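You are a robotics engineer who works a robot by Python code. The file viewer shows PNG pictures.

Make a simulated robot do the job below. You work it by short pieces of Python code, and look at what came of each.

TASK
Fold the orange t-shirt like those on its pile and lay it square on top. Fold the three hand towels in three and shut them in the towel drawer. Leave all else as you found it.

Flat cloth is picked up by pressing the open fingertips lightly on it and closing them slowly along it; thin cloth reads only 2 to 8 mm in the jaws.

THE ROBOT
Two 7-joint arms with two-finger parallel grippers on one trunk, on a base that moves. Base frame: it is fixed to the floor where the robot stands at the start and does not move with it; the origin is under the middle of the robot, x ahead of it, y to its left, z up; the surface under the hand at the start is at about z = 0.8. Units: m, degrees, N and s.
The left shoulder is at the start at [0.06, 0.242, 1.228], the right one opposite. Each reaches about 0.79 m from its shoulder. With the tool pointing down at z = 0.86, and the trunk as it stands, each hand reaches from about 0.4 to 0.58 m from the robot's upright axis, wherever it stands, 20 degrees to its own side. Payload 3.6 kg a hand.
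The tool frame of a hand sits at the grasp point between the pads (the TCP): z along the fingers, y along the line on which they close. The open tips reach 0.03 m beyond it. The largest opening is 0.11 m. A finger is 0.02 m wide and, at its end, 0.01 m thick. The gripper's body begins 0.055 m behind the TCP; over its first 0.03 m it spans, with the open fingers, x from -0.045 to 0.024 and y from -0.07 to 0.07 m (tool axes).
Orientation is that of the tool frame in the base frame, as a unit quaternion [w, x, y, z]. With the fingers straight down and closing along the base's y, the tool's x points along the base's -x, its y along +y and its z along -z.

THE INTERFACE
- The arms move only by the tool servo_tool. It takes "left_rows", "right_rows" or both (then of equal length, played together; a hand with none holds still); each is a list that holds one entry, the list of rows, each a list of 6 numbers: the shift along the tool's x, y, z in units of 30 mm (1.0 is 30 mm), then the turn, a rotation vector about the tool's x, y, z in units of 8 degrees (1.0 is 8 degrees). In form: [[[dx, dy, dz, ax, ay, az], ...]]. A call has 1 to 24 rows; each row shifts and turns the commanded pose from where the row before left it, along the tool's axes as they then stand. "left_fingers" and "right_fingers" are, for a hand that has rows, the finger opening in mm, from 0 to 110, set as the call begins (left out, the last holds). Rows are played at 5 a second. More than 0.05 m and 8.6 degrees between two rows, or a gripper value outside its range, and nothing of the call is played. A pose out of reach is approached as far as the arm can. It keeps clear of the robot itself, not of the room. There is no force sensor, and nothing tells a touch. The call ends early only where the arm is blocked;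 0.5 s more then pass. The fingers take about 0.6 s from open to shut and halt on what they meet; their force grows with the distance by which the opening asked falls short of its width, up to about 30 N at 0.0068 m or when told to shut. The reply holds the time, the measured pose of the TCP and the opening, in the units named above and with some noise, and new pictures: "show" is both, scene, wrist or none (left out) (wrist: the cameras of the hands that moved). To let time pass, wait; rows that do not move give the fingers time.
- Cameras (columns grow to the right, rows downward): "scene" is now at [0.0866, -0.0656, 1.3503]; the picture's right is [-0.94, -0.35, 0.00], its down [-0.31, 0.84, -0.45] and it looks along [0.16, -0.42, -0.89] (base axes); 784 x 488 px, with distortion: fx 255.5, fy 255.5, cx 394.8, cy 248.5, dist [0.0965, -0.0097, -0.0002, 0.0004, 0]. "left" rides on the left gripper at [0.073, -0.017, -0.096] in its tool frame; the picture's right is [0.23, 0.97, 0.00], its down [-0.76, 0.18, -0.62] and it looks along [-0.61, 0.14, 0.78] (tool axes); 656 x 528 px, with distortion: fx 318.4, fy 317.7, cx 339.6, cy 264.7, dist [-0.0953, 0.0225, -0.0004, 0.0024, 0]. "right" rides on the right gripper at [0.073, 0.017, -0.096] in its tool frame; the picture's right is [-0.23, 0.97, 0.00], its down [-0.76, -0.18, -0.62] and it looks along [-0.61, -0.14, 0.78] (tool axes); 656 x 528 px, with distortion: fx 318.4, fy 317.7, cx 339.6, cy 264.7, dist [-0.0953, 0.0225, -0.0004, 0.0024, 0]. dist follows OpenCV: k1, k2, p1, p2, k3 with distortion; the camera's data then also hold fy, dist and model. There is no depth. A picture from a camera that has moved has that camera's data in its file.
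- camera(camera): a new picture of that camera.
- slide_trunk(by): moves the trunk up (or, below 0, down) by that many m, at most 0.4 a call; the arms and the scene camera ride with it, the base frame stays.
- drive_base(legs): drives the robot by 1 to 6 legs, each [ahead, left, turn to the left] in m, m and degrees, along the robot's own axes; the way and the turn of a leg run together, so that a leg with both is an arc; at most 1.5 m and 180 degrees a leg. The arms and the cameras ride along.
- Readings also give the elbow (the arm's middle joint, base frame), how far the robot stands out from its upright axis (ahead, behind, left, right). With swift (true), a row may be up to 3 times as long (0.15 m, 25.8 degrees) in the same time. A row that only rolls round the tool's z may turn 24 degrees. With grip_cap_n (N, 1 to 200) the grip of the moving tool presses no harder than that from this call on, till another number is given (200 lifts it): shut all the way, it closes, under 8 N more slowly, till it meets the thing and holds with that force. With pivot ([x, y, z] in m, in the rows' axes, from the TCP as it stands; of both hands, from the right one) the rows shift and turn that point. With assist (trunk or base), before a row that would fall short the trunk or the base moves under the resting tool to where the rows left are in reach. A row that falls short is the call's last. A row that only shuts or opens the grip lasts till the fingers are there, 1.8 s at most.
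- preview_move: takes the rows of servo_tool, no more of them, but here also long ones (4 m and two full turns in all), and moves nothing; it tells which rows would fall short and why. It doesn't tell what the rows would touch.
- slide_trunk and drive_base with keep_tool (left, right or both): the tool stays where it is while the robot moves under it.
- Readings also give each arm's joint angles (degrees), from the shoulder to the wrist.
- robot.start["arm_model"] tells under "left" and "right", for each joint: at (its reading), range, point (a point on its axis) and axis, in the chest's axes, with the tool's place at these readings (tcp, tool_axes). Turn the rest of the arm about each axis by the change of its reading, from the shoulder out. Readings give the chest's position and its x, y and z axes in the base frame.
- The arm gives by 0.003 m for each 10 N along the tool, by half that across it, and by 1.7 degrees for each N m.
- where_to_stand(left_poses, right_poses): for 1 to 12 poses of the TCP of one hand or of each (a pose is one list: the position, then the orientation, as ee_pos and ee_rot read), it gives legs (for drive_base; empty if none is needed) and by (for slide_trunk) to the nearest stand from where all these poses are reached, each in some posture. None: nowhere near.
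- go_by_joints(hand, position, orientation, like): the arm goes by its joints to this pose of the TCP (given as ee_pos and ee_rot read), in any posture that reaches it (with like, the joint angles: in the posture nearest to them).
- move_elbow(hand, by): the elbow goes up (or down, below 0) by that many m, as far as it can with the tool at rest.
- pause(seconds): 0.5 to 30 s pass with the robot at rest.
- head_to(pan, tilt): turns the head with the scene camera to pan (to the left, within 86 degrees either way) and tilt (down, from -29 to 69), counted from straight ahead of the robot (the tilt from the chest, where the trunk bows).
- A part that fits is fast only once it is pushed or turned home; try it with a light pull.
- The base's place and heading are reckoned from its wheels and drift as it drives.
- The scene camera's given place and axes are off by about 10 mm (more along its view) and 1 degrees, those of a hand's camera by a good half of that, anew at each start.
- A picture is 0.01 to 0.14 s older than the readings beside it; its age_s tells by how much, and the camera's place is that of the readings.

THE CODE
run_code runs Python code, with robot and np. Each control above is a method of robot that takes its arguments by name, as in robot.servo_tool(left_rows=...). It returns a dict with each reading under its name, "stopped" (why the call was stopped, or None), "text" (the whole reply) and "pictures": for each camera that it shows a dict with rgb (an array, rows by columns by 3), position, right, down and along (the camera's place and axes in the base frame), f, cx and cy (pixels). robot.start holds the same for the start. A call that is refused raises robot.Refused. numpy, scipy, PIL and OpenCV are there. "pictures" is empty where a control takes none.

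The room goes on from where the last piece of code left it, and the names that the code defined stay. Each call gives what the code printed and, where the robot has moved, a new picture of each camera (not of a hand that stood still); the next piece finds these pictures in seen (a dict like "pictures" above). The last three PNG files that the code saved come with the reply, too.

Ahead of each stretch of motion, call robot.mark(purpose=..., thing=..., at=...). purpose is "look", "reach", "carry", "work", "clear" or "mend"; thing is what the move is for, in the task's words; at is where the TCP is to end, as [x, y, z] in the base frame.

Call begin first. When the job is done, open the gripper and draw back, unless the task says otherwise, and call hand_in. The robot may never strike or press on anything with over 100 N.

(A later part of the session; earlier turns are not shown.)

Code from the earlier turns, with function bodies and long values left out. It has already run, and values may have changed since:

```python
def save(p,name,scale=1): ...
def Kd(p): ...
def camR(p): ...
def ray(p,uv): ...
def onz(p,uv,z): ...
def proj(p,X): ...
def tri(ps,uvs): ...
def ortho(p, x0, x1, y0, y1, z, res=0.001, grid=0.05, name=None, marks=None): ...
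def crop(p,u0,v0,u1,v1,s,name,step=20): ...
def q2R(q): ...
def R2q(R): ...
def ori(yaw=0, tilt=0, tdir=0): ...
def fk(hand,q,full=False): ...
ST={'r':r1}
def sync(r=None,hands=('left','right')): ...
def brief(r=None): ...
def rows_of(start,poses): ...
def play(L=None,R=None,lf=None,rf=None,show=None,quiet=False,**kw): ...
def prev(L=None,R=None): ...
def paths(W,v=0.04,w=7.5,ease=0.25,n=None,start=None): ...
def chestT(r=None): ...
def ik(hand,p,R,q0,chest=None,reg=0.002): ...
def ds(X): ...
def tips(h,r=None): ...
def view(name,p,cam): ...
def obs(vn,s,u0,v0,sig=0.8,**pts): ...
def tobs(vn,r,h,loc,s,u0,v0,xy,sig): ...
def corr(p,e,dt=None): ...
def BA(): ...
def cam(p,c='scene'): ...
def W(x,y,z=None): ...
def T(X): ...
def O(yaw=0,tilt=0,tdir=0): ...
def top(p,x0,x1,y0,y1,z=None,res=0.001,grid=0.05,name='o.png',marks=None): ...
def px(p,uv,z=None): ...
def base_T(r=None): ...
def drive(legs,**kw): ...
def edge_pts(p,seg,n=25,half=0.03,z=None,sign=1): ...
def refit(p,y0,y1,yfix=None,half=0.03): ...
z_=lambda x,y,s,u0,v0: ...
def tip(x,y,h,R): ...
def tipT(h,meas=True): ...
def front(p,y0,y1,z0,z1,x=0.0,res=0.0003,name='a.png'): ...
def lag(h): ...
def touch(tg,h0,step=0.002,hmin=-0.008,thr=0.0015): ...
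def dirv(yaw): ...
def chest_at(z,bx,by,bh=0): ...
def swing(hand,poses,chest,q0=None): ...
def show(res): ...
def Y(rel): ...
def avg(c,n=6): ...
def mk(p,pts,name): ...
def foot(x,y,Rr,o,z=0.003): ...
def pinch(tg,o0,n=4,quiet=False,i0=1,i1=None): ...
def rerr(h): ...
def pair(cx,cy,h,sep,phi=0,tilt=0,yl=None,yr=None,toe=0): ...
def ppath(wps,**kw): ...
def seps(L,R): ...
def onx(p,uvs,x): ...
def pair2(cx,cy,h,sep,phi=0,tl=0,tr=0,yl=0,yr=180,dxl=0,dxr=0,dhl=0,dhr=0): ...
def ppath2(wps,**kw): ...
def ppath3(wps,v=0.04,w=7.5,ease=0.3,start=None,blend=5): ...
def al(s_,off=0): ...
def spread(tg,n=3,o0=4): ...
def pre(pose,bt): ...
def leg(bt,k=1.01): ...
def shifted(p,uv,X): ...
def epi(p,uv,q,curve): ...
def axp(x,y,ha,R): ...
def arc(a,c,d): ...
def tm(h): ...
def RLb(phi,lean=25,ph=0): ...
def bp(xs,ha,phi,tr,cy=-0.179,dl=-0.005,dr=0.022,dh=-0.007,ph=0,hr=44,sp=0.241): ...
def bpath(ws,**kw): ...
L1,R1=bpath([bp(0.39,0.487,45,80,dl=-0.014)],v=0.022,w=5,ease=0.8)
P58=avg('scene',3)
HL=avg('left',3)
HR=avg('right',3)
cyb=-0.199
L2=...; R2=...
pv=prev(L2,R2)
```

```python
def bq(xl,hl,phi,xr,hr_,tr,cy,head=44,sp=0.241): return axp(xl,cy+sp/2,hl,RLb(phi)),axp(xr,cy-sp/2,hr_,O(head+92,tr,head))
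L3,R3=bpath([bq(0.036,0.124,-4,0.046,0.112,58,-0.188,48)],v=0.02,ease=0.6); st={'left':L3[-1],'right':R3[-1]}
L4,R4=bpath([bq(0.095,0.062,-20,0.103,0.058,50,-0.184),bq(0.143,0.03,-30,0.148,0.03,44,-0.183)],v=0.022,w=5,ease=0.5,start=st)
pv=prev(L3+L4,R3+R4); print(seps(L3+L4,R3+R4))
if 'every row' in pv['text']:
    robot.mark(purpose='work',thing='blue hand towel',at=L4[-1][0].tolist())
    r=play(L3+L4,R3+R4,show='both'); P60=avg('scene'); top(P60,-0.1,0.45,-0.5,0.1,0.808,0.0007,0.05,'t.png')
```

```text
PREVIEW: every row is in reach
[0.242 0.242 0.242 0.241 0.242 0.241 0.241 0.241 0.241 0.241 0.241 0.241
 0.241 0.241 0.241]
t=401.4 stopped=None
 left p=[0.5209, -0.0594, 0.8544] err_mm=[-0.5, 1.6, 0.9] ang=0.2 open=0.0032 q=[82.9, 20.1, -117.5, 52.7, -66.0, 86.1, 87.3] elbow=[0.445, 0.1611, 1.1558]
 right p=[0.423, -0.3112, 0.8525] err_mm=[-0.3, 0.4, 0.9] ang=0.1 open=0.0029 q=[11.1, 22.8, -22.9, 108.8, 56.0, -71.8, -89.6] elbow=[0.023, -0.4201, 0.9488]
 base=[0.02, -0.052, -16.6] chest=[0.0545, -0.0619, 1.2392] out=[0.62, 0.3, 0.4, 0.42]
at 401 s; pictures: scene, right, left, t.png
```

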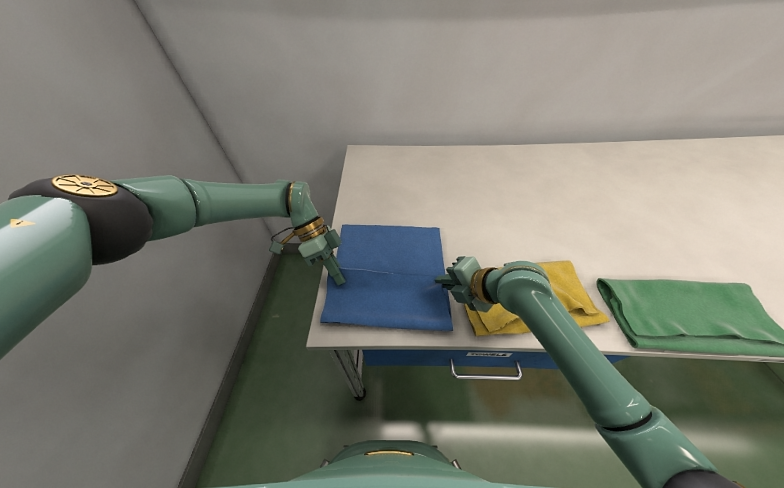

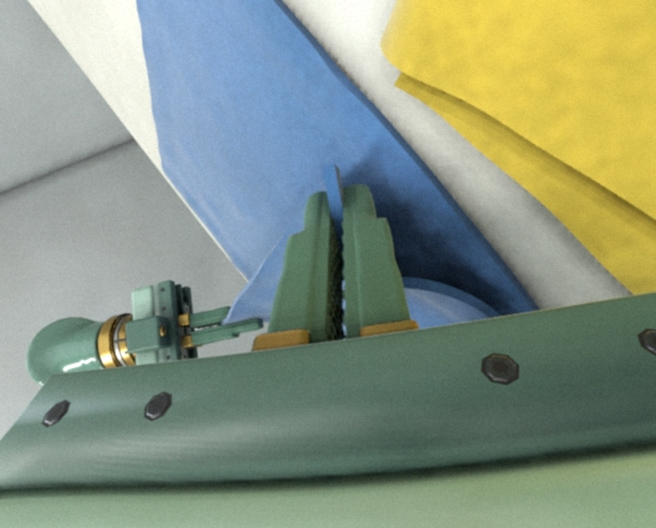

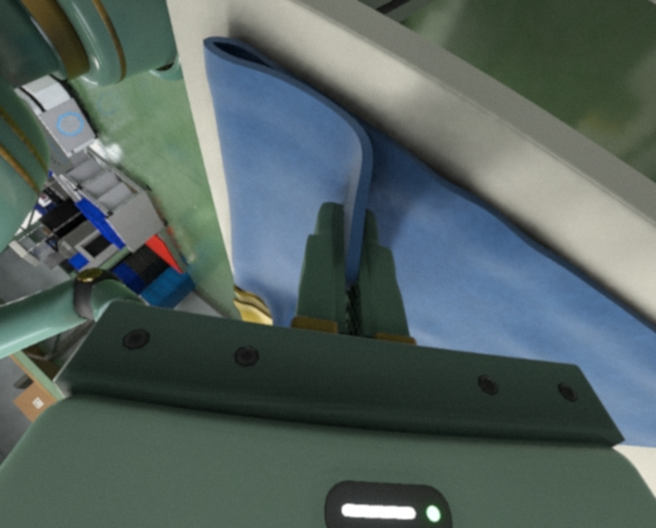

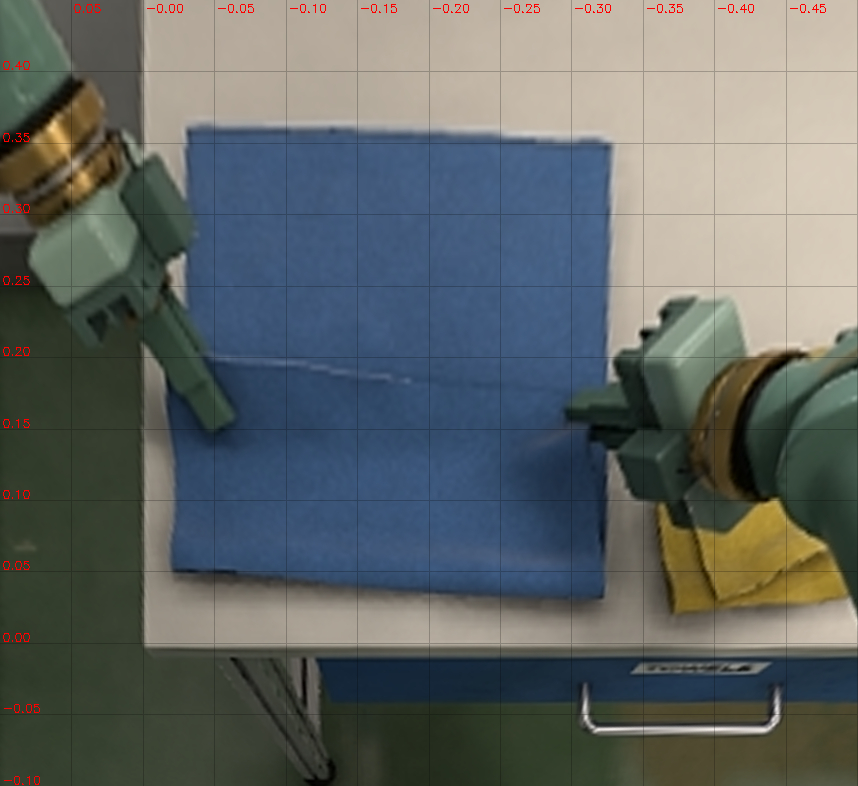

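```python
wl,wr=bq(0.149,0.019,-32,0.160,0.019,43,-0.184)
L5,R5=bpath([(wl,wr)],v=0.007,ease=0.5); st={'left':L5[-1],'right':R5[-1]}
def back(p,d,up=0): return (p[0]-p[1].apply([0,0,d])+[0,0,up],p[1])
L6,R6=paths({'left':[back(wl,0.004,0.004),back(wl,0.06,0.004)],'right':[back(wr,0.003,0.004),back(wr,0.055,0.004)]},v=0.014,ease=0.7,start=st)
pv=prev(L5+L6,R5+R6)
if 'every row' in pv['text']:
    r=play(L5,R5); print(lag('left'),lag('right'))
    robot.mark(purpose='clear',thing='blue hand towel',at=L6[-1][0].tolist())
    r=play([L6[0]]+L6,[R6[0]]+R6,lf=18,rf=15,show='both'); P61=avg('scene'); top(P61,-0.1,0.45,-0.5,0.1,0.808,0.0007,0.05,'t.png')
```

```text
PREVIEW: every row is in reach
t=403.3 stopped=None
 left p=[0.5278, -0.0627, 0.8426] err_mm=[0.1, 1.1, 0.5] ang=0.3 open=0.0032 q=[80.0, 15.2, -118.2, 41.6, -65.7, 92.8, 80.7] elbow=[0.4379, 0.1349, 1.1392]
 right p=[0.4339, -0.3158, 0.8417] err_mm=[-1.0, 0.0, 0.8] ang=0.2 open=0.0029 q=[13.1, 22.1, -23.7, 104.7, 55.9, -70.7, -91.3] elbow=[0.0338, -0.419, 0.95]
 base=[0.02, -0.052, -16.6] chest=[0.0544, -0.062, 1.2392] out=[0.64, 0.3, 0.37, 0.42]
0.0005422222001547627 0.0007593889514247998
t=405.5 stopped=None
 left p=[0.5624, -0.0471, 0.8925] err_mm=[-0.0, 0.5, 0.3] ang=0.2 open=0.0182 q=[84.9, 15.1, -119.9, 36.4, -67.3, 103.3, 74.3] elbow=[0.445, 0.1329, 1.1642]
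 right p=[0.4004, -0.3331, 0.8859] err_mm=[-1.2, 0.1, 0.7] ang=0.2 open=0.0149 q=[9.7, 28.5, -20.0, 117.0, 61.6, -77.8, -84.4] elbow=[0.0079, -0.4469, 0.9611]
 base=[0.02, -0.052, -16.6] chest=[0.0546, -0.0621, 1.2389] out=[0.67, 0.3, 0.37, 0.45]
at 405 s; pictures: scene, right, left, t.png
```

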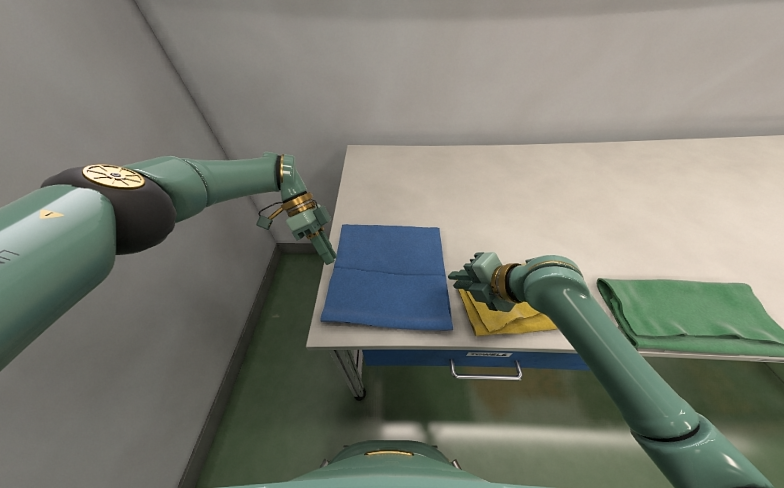

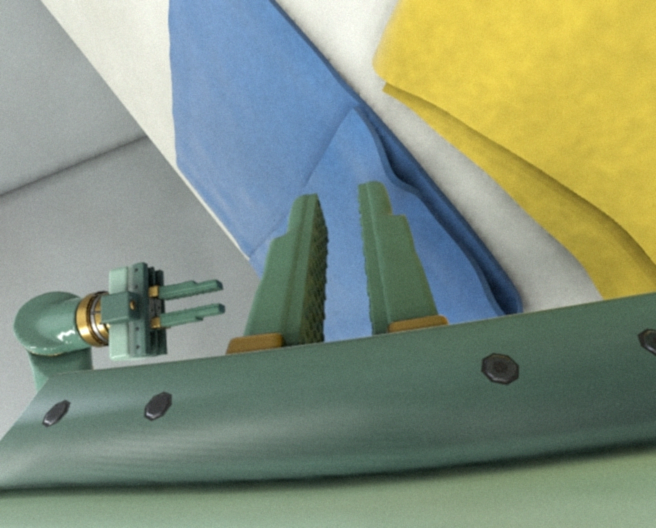

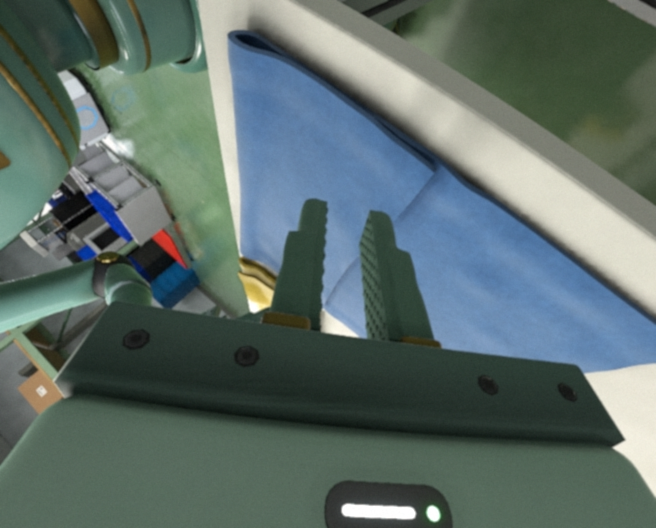

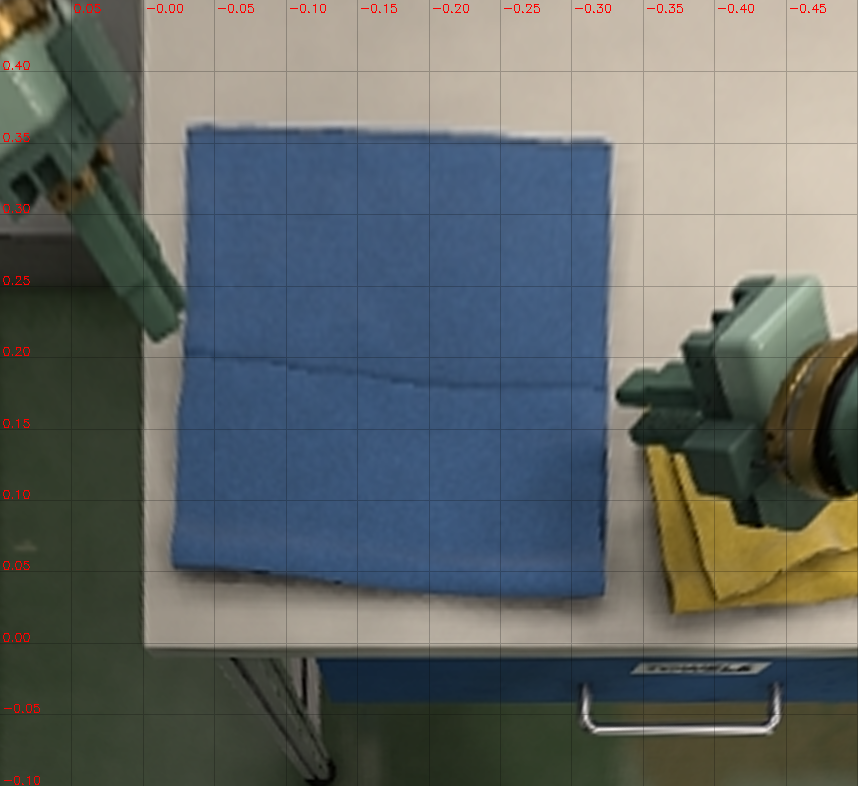

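```python
fl=np.array([0.364,-0.0295]); fr=np.array([0.353,-0.329])
u=(fl-fr)/np.linalg.norm(fl-fr); ax=np.array([u[1],-u[0]]); ph=np.degrees(np.arctan2(ax[1],ax[0])); far=(fl+fr)/2; print(ph,far)
t0=22
hl,hr=pair2(*al(0.011),0.04,0.228,ph,t0,t0,-180,180)
L,R=paths({'left':[tip(0.27,-0.05,0.085,O(-135,12,-60)),hl],'right':[tip(0.24,-0.32,0.08,O(158,30,25)),hr]},v=0.035,w=8,ease=0.4)
st={'left':L[-1],'right':R[-1]}
def wq(s_,h,sp,tl,tr): return (*al(s_),h,sp,ph,tl,tr,-180,180)
L2,R2=ppath3([wq(0.011,0.04,0.228,t0,t0),wq(0.009,0.0,0.228,t0,t0),wq(0.036,0.06,0.193,36,36),wq(0.108,0.108,0.193,52,52),wq(0.19,0.09,0.196,63,63),wq(0.25,0.052,0.2,73,73),wq(0.276,0.029,0.203,80,80),wq(0.281,0.029,0.243,80,80),wq(0.325,0.05,0.28,68,68)],start=st,v=0.04)
print(len(L),len(L2)); pv=prev(L+L2,R+R2)
```

```text
-2.1034070549842006 [ 0.3585  -0.17925]
20 16
PREVIEW: left hand would fall short: row 18, 19, 20, 21, 22, 23, 24 (row 18: joint 3, 5 at its end (1 is at the shoulder); short by 0.029 m and 5.0 degrees; another posture of the arm reaches the last pose; with assist the robot looks for a place from which the rows are in reach)
at 405 s; pictures: scene
```

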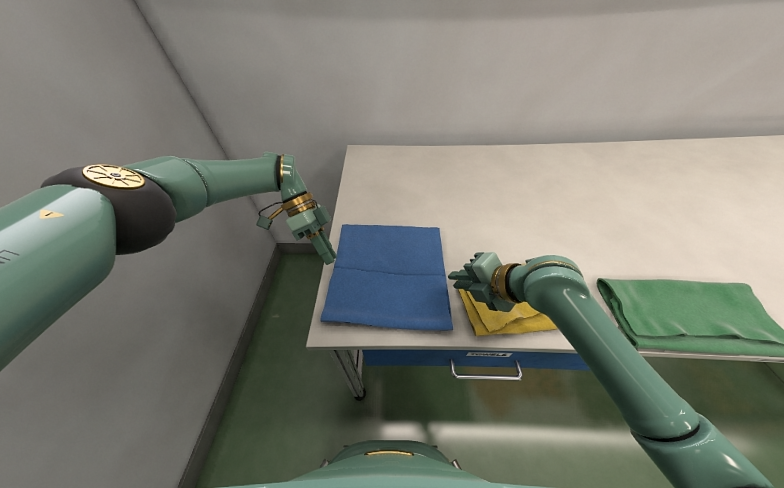

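```python
qL=np.array(ST['r']['left_joint angles']); ch=chestT()
hl2=pair2(*al(0.014),0.075,0.228,ph,t0+4,t0,-180,180)[0]
q1,e,ea,el=ik('left',hl2[0],hl2[1],[78,6,-87,40,80,-72,-118],ch); print(q1.round(0),e,ea)
c,C=ch
for s_ in np.linspace(0,1,11):
    q=qL+(q1-qL)*s_; p,Rm=fk('left',q); p=C@p+c; Rm=C@Rm
    camc=p+Rm@np.array([0.09,-0.017,-0.10])
    print(round(s_,1),T(p+Rm@[0,0,0.03]).round(3),'cam',T(camc).round(3))
```

```text
[  78.   14.  -87.   55.   77.  -70. -114.] 4.2631284530660725e-06 0.0004930504519059796
0.0 [ 0.177 -0.037  0.87 ] cam [0.205 0.099 0.946]
0.1 [ 0.217 -0.093  0.875] cam [0.249 0.058 0.914]
0.2 [ 0.263 -0.14   0.896] cam [0.299 0.014 0.911]
0.3 [ 0.314 -0.169  0.925] cam [ 0.344 -0.013  0.934]
0.4 [ 0.364 -0.177  0.952] cam [ 0.375 -0.019  0.969]
0.5 [ 0.406 -0.164  0.97 ] cam [ 0.389 -0.01   1.002]
0.6 [ 0.434 -0.139  0.971] cam [0.389 0.003 1.028]
0.7 [ 0.443 -0.109  0.956] cam [0.383 0.008 1.046]
0.8 [ 0.43  -0.084  0.93 ] cam [3.790e-01 1.000e-03 1.054e+00]
0.9 [ 0.397 -0.069  0.901] cam [ 0.378 -0.018  1.051]
1.0 [ 0.349 -0.065  0.879] cam [ 0.373 -0.049  1.036]
at 405 s; pictures: none, as the robot has not moved
```

```python
robot.mark(purpose='reach',thing='blue hand towel',at=hl[0].tolist())
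r=robot.go_by_joints(hand='left',position=hl2[0].tolist(),orientation=[float(x) for x in R2q(hl2[1])],like=q1.tolist()); ST['r']=r; sync(r); brief(r)
L,R=paths({'left':[(hl2[0]*0.5+hl[0]*0.5,O(ph-180,t0+2,ph)),hl],'right':[tip(0.24,-0.32,0.08,O(158,30,25)),hr]},v=0.035,w=8,ease=0.4)
st={'left':L[-1],'right':R[-1]}
L2,R2=ppath3([wq(0.011,0.04,0.228,t0,t0),wq(0.009,0.0,0.228,t0,t0),wq(0.036,0.06,0.193,36,36),wq(0.108,0.108,0.193,52,52),wq(0.19,0.09,0.196,63,63),wq(0.25,0.052,0.2,73,73),wq(0.276,0.029,0.203,80,80),wq(0.281,0.029,0.243,80,80),wq(0.325,0.05,0.28,68,68)],start=st,v=0.04)
pv=prev(L+L2,R+R2)
if 'every row' in pv['text']:
    r=play(L,R,lf=42,rf=42,show='both'); HL=avg('left'); HR=avg('right')
```

```text
t=409.7 stopped=None
 left p=[0.6888, -0.1257, 0.906] err_mm=[0.0, 0.0, 0.0] ang=0.0 open=0.0182 q=[76.8, 13.8, -85.2, 54.6, 75.5, -70.9, -114.3] elbow=[0.4371, 0.1241, 1.138]
 right p=[0.4006, -0.333, 0.8857] err_mm=[0.0, 0.0, 0.0] ang=0.0 open=0.0149 q=[9.7, 28.5, -20.0, 116.8, 61.5, -77.7, -84.5] elbow=[0.0082, -0.4459, 0.961]
 base=[0.02, -0.052, -16.6] chest=[0.0546, -0.0621, 1.2393] out=[0.7, 0.3, 0.36, 0.45]
PREVIEW: every row is in reach
t=412.3 stopped=None
 left p=[0.6934, -0.1262, 0.872] err_mm=[-0.3, 0.6, 0.4] ang=0.5 open=0.0422 q=[74.5, 7.9, -83.7, 40.8, 78.3, -67.4, -124.2] elbow=[0.426, 0.094, 1.1249]
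 right p=[0.6222, -0.3433, 0.8715] err_mm=[0.6, -0.2, -0.1] ang=0.4 open=0.0419 q=[63.3, 0.5, -47.6, 40.3, 50.4, -81.5, -124.3] elbow=[0.2709, -0.3589, 1.085]
 base=[0.02, -0.052, -16.6] chest=[0.0545, -0.0624, 1.2389] out=[0.72, 0.3, 0.32, 0.31]
at 412 s; pictures: scene, right, left
```

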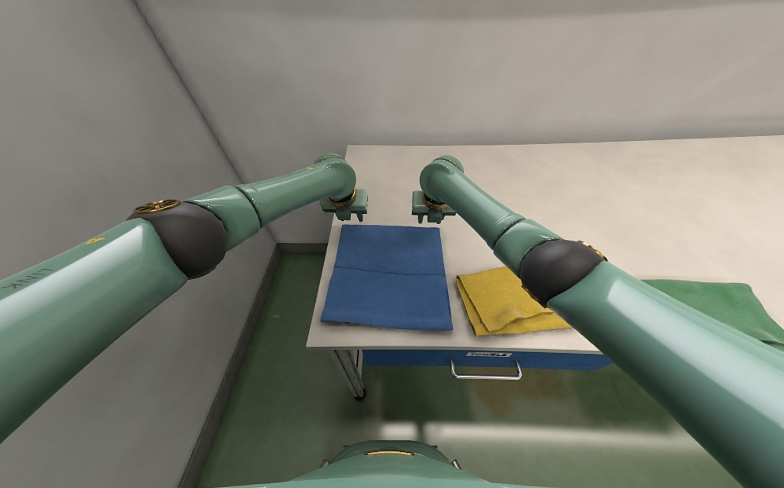

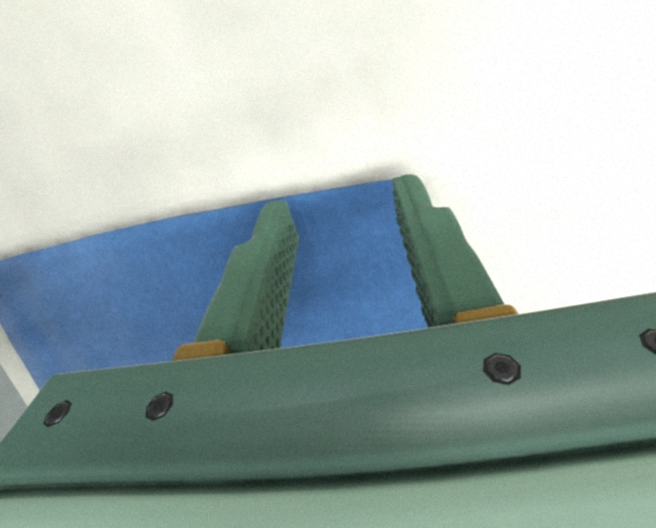

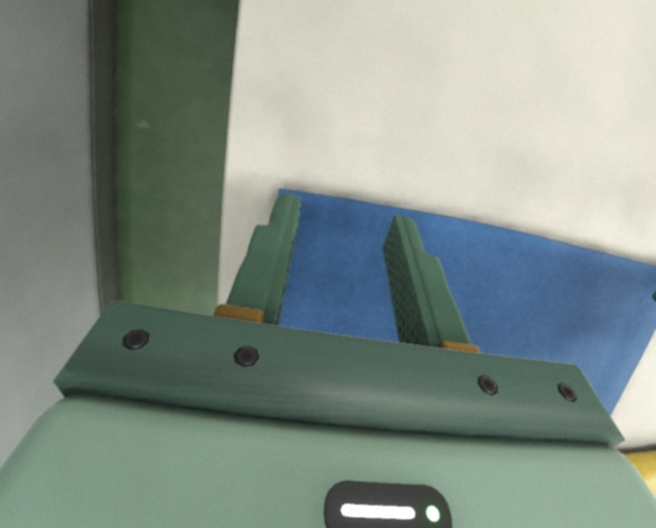

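```python
P62=avg('scene')
X,e=tri([P62,HL],[(342,224.3),(280,188)]); print(T(X).round(4),e)
print(px(HL,[(280,188),(400,207)],0.807),px(HR,[(392,180),(270,199)],0.807),px(P62,[(342,224.3),(440.3,227.5)],0.807))
print('right edge',epi(HR,(392,180),P62,[(400,225.8),(440.3,227.5)]),epi(HR,(300,194),P62,[(400,225.8),(440.3,227.5)]))
```

```text
[ 0.3625 -0.03    0.8061] [np.float64(0.0010462986755580789), np.float64(0.0010462986755580969)]
[[ 0.3623 -0.029   0.807 ]
 [ 0.3625 -0.0985  0.807 ]] [[ 0.3512 -0.3174  0.807 ]
 [ 0.3562 -0.2534  0.807 ]] [[ 0.3616 -0.0313  0.807 ]
 [ 0.3506 -0.3325  0.807 ]]
right edge (array([ 0.3512, -0.3174,  0.8072]), 0.6) (array([ 0.3549, -0.2695,  0.8058]), 0.1)
at 412 s; pictures: none, as the robot has not moved
```

```python
fl=np.array([0.3635,-0.0295]); fr=np.array([0.352,-0.3295])
u=(fl-fr)/np.linalg.norm(fl-fr); ax=np.array([u[1],-u[0]]); ph=np.degrees(np.arctan2(ax[1],ax[0])); far=(fl+fr)/2
sep0=0.228; RL=O(ph-180,t0,ph); RR=O(ph+180,t0,ph)
gl=tuple(np.array(al(0.008))+u*sep0/2); gr=tuple(np.array(al(0.008))-u*sep0/2)
L,R=paths({'left':[tip(*gl,0.025,RL),tip(*gl,0.005,RL)],'right':[tip(*gr,0.025,RR),tip(*gr,0.005,RR)]},v=0.012,ease=0.6)
robot.mark(purpose='reach',thing='blue hand towel',at=L[-1][0].tolist())
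r=play(L,R); print(lag('left'),lag('right'))
hh=touch({'left':(*gl,RL),'right':(*gr,RR)},0.005,step=0.0025,hmin=-0.005,thr=0.0024); print(hh)
r=pinch({'left':(*gl,hh['left'],RL,*(-0.016*u)),'right':(*gr,hh['right'],RR,*(0.016*u))},42,n=4)
```

```text
t=414.0 stopped=None
 left p=[0.6965, -0.1271, 0.8382] err_mm=[0.6, 0.7, 1.6] ang=0.3 open=0.0422 q=[72.1, 0.0, -82.0, 23.9, 78.5, -60.2, -135.7] elbow=[0.409, 0.0548, 1.115]
 right p=[0.6235, -0.3441, 0.8373] err_mm=[0.1, -0.1, 0.7] ang=0.3 open=0.0419 q=[64.6, -3.4, -49.2, 27.3, 48.0, -70.0, -130.8] elbow=[0.2793, -0.3391, 1.0919]
 base=[0.02, -0.052, -16.6] chest=[0.0538, -0.0616, 1.2391] out=[0.72, 0.3, 0.3, 0.3]
0.0016384184288371628 0.0007384184288372619
left cmd h 0.0025 meas [ 0.3546 -0.0647  0.0062] lag 0.0037 t 414.6
right cmd h 0.0025 meas [ 0.3458 -0.2927  0.0052] lag 0.0027 t 414.6
{'left': 0.0025, 'right': 0.0025}
t 416.0 {'left': (0.0305, 0.0035), 'right': (0.0314, 0.0027)}
t 416.7 {'left': (0.0207, 0.0036), 'right': (0.019, 0.0025)}
t 417.5 {'left': (0.0083, 0.0038), 'right': (0.0103, 0.0026)}
t 418.5 {'left': (0.004, 0.0038), 'right': (0.0038, 0.0026)}
at 418 s; pictures: scene, right, left
```

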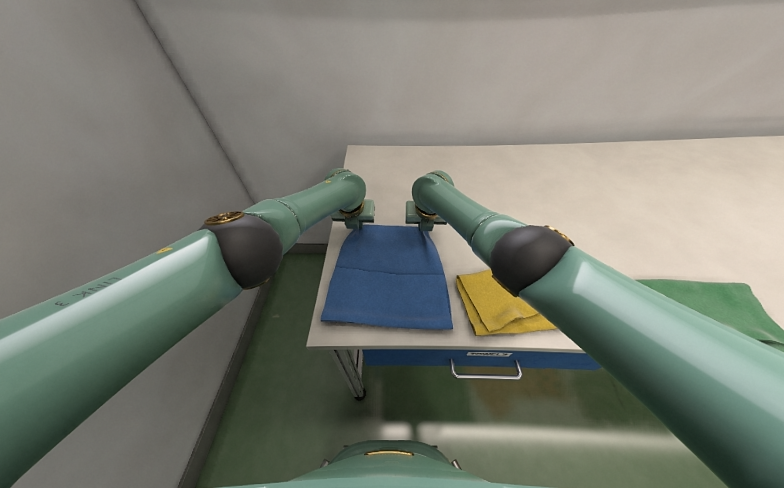

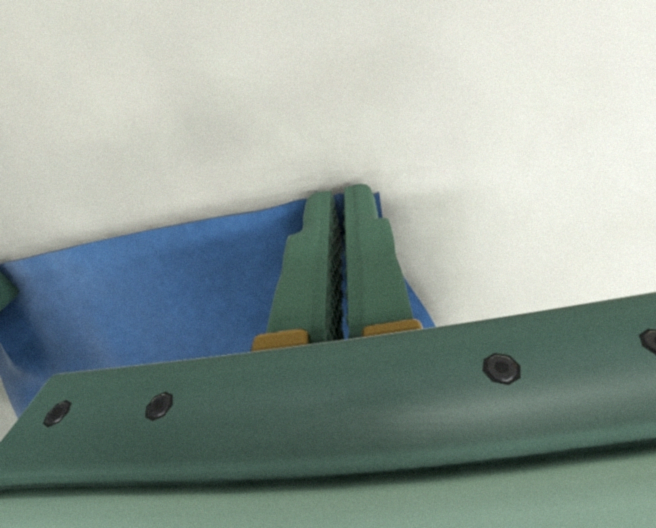

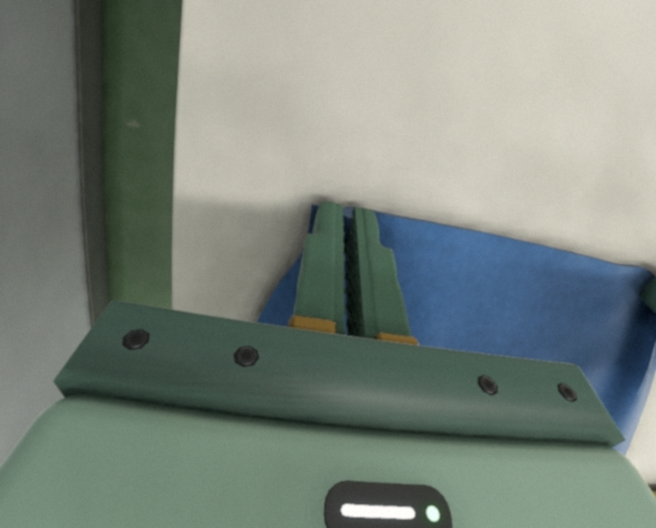

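```python
def wq(s_,h,sp,tl,tr,dl=0,dr=0): return (*al(s_),h,sp,ph,tl,tr,-180,180,dl,dr)
wf=wq(0.273,0.03,0.204,80,80,0.004,-0.005)
L,R=ppath3([wq(0.008,0.0025,0.196,t0,t0),wq(0.035,0.06,0.196,38,38),wq(0.108,0.108,0.196,53,53),wq(0.19,0.09,0.198,64,64,0.002,-0.002),wq(0.248,0.053,0.201,74,74,0.003,-0.004),wf],v=0.025,w=5.5,ease=0.4,blend=2)
pv=prev(L,R)
if 'every row' in pv['text']:
    robot.mark(purpose='work',thing='blue hand towel',at=L[-1][0].tolist())
    r=play(L,R,show='both'); P63=avg('scene'); top(P63,-0.1,0.35,-0.45,0.08,0.815,0.0007,0.05,'t.png')
```

```text
PREVIEW: every row is in reach
t=422.9 stopped=None
 left p=[0.4275, -0.0501, 0.8458] err_mm=[0.2, 0.3, 0.7] ang=0.2 open=0.0040 q=[39.6, 32.7, -104.0, 106.8, -19.6, -106.1, -36.2] elbow=[0.325, 0.261, 1.0019]
 right p=[0.3542, -0.2407, 0.8449] err_mm=[0.3, 0.2, -0.2] ang=0.3 open=0.0038 q=[15.1, 25.3, -76.6, 104.0, -40.2, -90.7, -56.7] elbow=[0.0239, -0.4172, 0.9481]
 base=[0.02, -0.052, -16.6] chest=[0.0545, -0.0619, 1.2393] out=[0.42, 0.3, 0.45, 0.41]
at 423 s; pictures: scene, right, left, t.png
```

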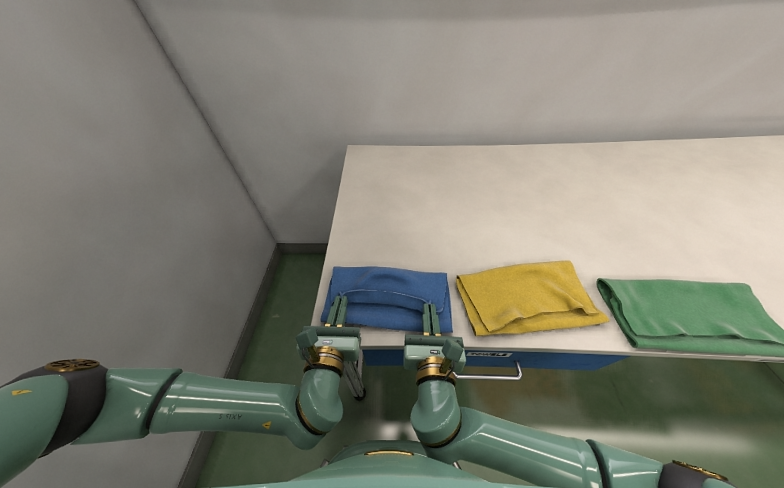

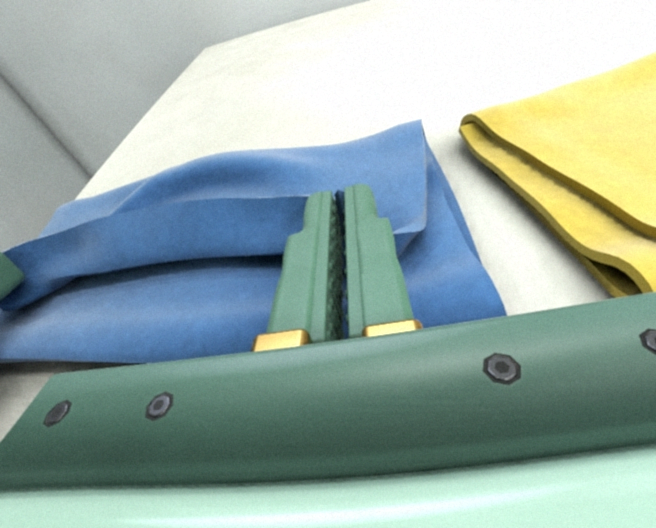

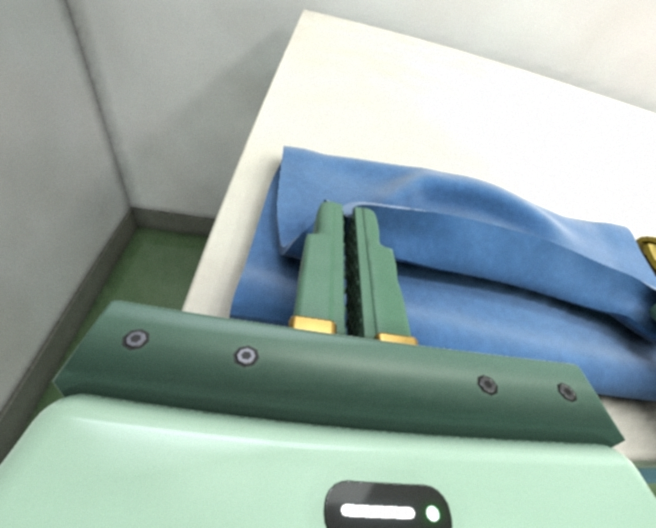

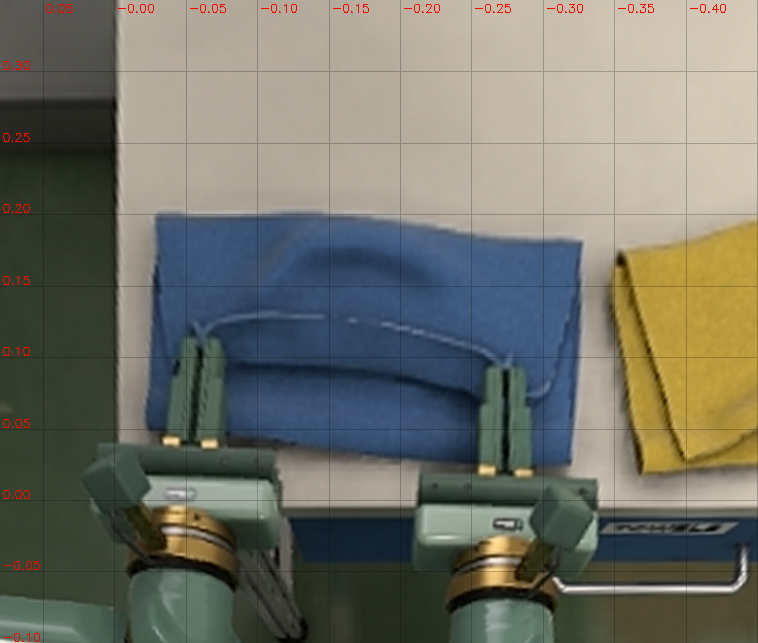

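```python
wg=wq(0.268,0.063,0.212,100,100,0.004,-0.005)
L,R=ppath3([wf,wq(0.27,0.052,0.208,88,88,0.004,-0.005),wg],v=0.012,w=4,ease=0.5,blend=2)
pv=prev(L,R)
if 'every row' in pv['text']:
    r=play(L,R,show='both'); P63=avg('scene'); top(P63,-0.1,0.35,-0.45,0.08,0.815,0.0007,0.05,'t.png')
```

```text
PREVIEW: every row is in reach
t=425.0 stopped=None
 left p=[0.4334, -0.048, 0.8678] err_mm=[0.1, 0.2, 0.2] ang=0.4 open=0.0040 q=[36.6, 29.9, -103.4, 95.9, -36.2, -113.6, -25.3] elbow=[0.313, 0.2499, 0.9891]
 right p=[0.3576, -0.2458, 0.8678] err_mm=[0.2, 0.5, 0.2] ang=0.2 open=0.0038 q=[16.1, 23.4, -78.4, 93.8, -59.4, -96.1, -41.9] elbow=[0.0311, -0.409, 0.9449]
 base=[0.02, -0.052, -16.6] chest=[0.0542, -0.0619, 1.2393] out=[0.43, 0.3, 0.44, 0.4]
at 425 s; pictures: scene, right, left, t.png
```

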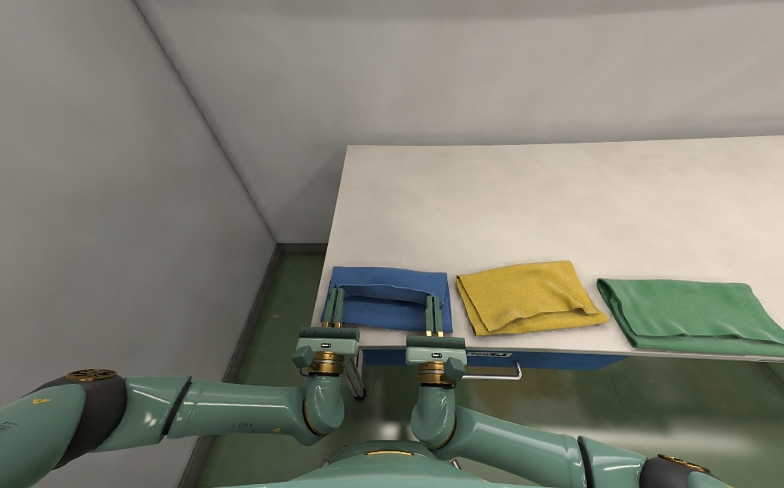

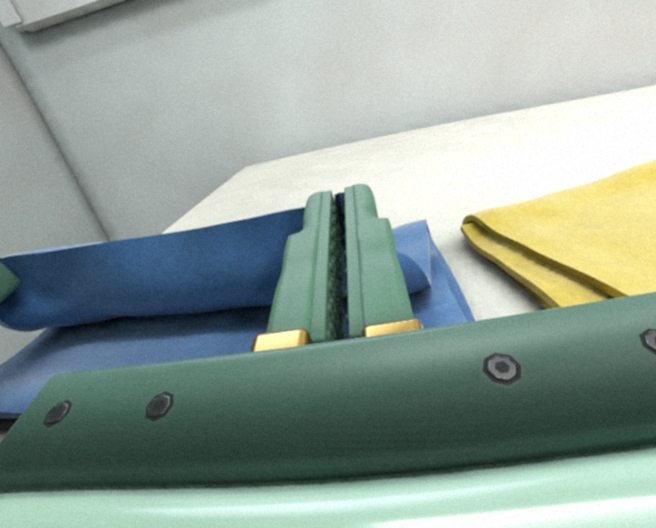

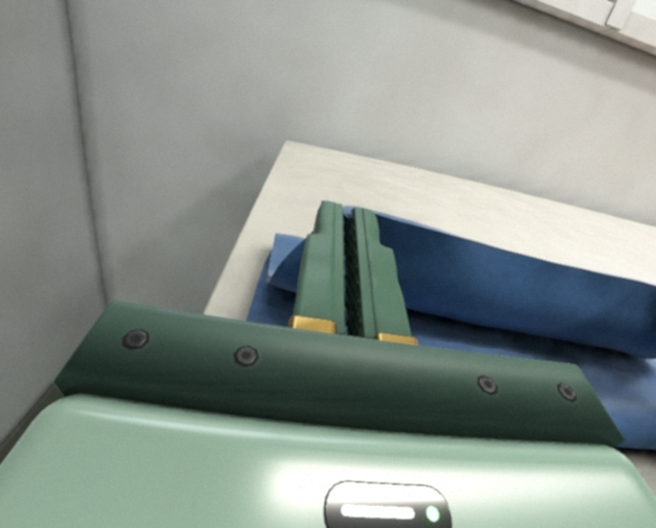

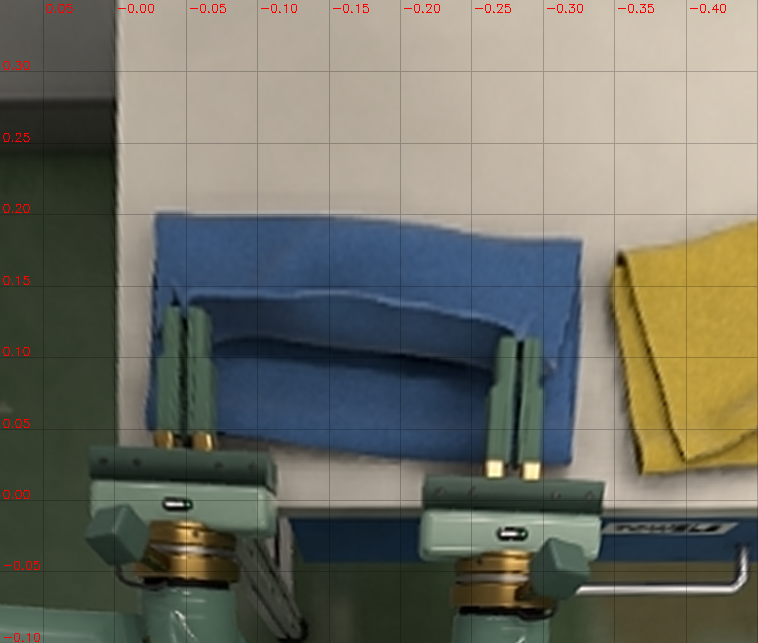

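```python
wo=wq(0.277,0.06,0.247,99,99,0.004,-0.005)
L2,R2=ppath3([wg,wo],v=0.008,blend=2); st={'left':L2[-1],'right':R2[-1]}
for endp in [wq(0.325,0.062,0.29,78,78,0.004,0),wq(0.32,0.065,0.30,70,70,0.004,0.003)]:
    L3,R3=ppath3([wo,wq(0.305,0.058,0.265,90,90,0.004,-0.003),endp],v=0.015,ease=0.4,start=st)
    pv=prev(L2+L3,R2+R3)
    if 'every row' in pv['text']: break
if 'every row' in pv['text']:
    robot.mark(purpose='clear',thing='blue hand towel',at=L3[-1][0].tolist())
    r=play(L2,R2,lf=40,rf=40,show='scene'); top(cam(r['pictures']['scene']),-0.1,0.35,-0.45,0.08,0.815,0.0007,0.05,'a.png')
    r=play(L3,R3,show='both'); P64=avg('scene'); top(P64,-0.1,0.35,-1.05,0.08,0.815,0.001,0.05,'t.png')
```

```text
PREVIEW: every row is in reach
t=426.3 stopped=None
 left p=[0.4304, -0.0278, 0.8656] err_mm=[0.1, 0.9, 0.4] ang=0.3 open=0.0400 q=[36.8, 33.0, -105.0, 98.4, -35.6, -114.5, -23.7] elbow=[0.3139, 0.2661, 0.9961]
 right p=[0.3428, -0.2601, 0.8652] err_mm=[-0.4, -0.1, 0.0] ang=0.2 open=0.0398 q=[15.3, 26.8, -79.3, 96.6, -58.2, -97.2, -40.8] elbow=[0.021, -0.4238, 0.951]
 base=[0.02, -0.052, -16.6] chest=[0.0543, -0.062, 1.2392] out=[0.42, 0.3, 0.46, 0.42]
t=427.8 stopped=None
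 left p=[0.3927, 0.0077, 0.8783] err_mm=[0.8, 0.8, 0.3] ang=0.3 open=0.0400 q=[36.5, 44.2, -105.5, 122.2, -22.0, -110.0, -37.8] elbow=[0.311, 0.32, 1.0241]
 right p=[0.2956, -0.2662, 0.8782] err_mm=[-0.3, 0.6, 0.2] ang=0.4 open=0.0398 q=[8.8, 35.1, -76.4, 120.0, -38.9, -95.4, -59.8] elbow=[-0.022, -0.4549, 0.9659]
 base=[0.02, -0.052, -16.6] chest=[0.0544, -0.0619, 1.2391] out=[0.37, 0.3, 0.51, 0.46]
at 428 s; pictures: scene, right, left, a.png, t.png
```

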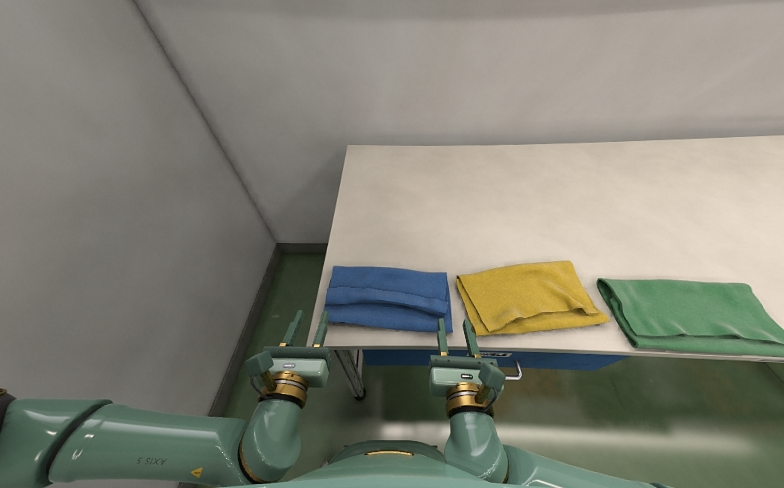

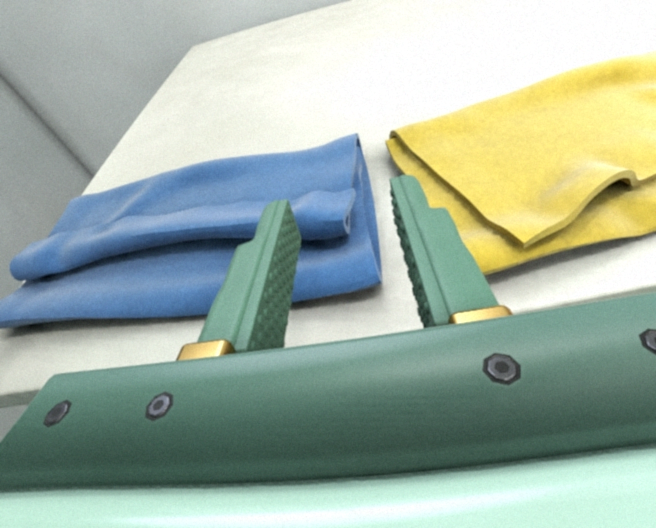

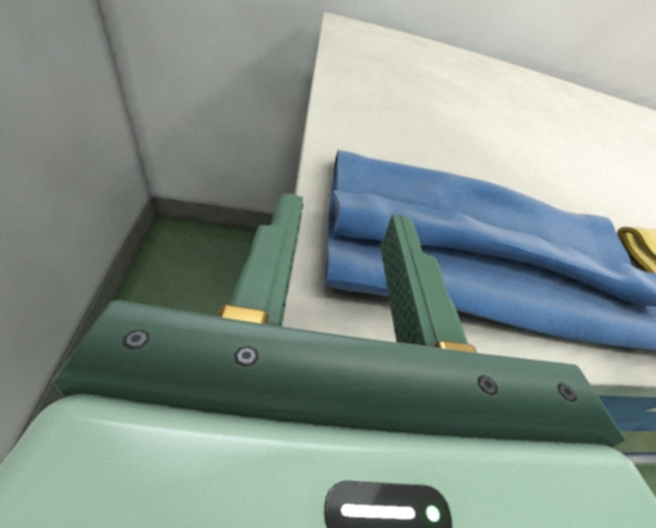

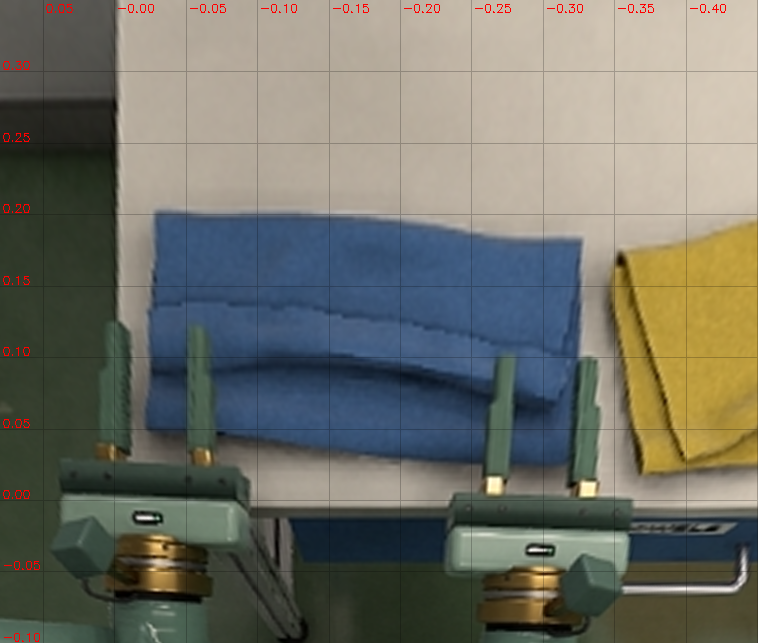

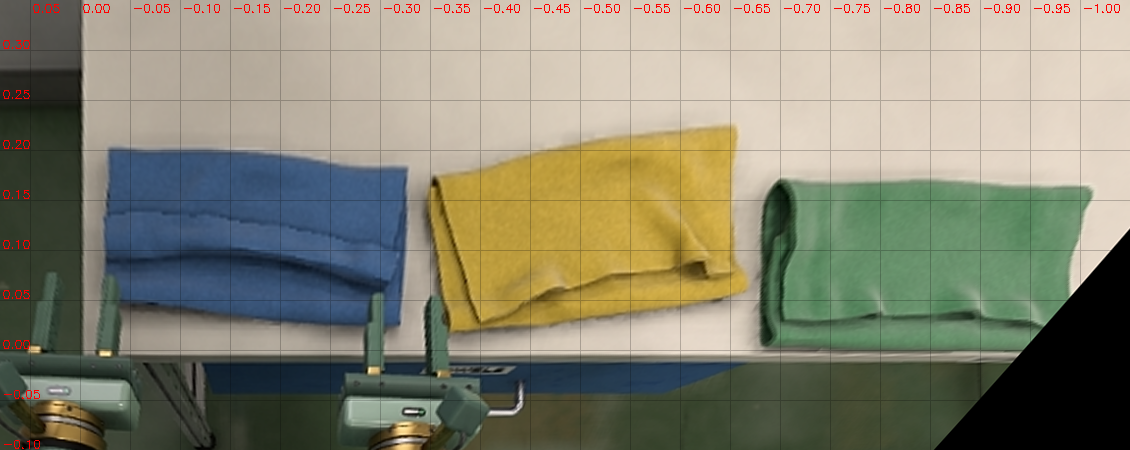

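```python
HL=avg('left'); HR=avg('right')
def g_(p,gm=0.7): Q=dict(p); Q['rgb']=np.clip(255*(p['rgb']/255)**gm,0,255).astype(np.uint8); return Q
crop(g_(P64),315,255,465,340,7,'a.png',10); crop(HR,0,120,400,335,3,'b.png'); crop(HL,310,140,656,360,3,'c.png')
```

```text
at 428 s; pictures: a.png, b.png, c.png
```

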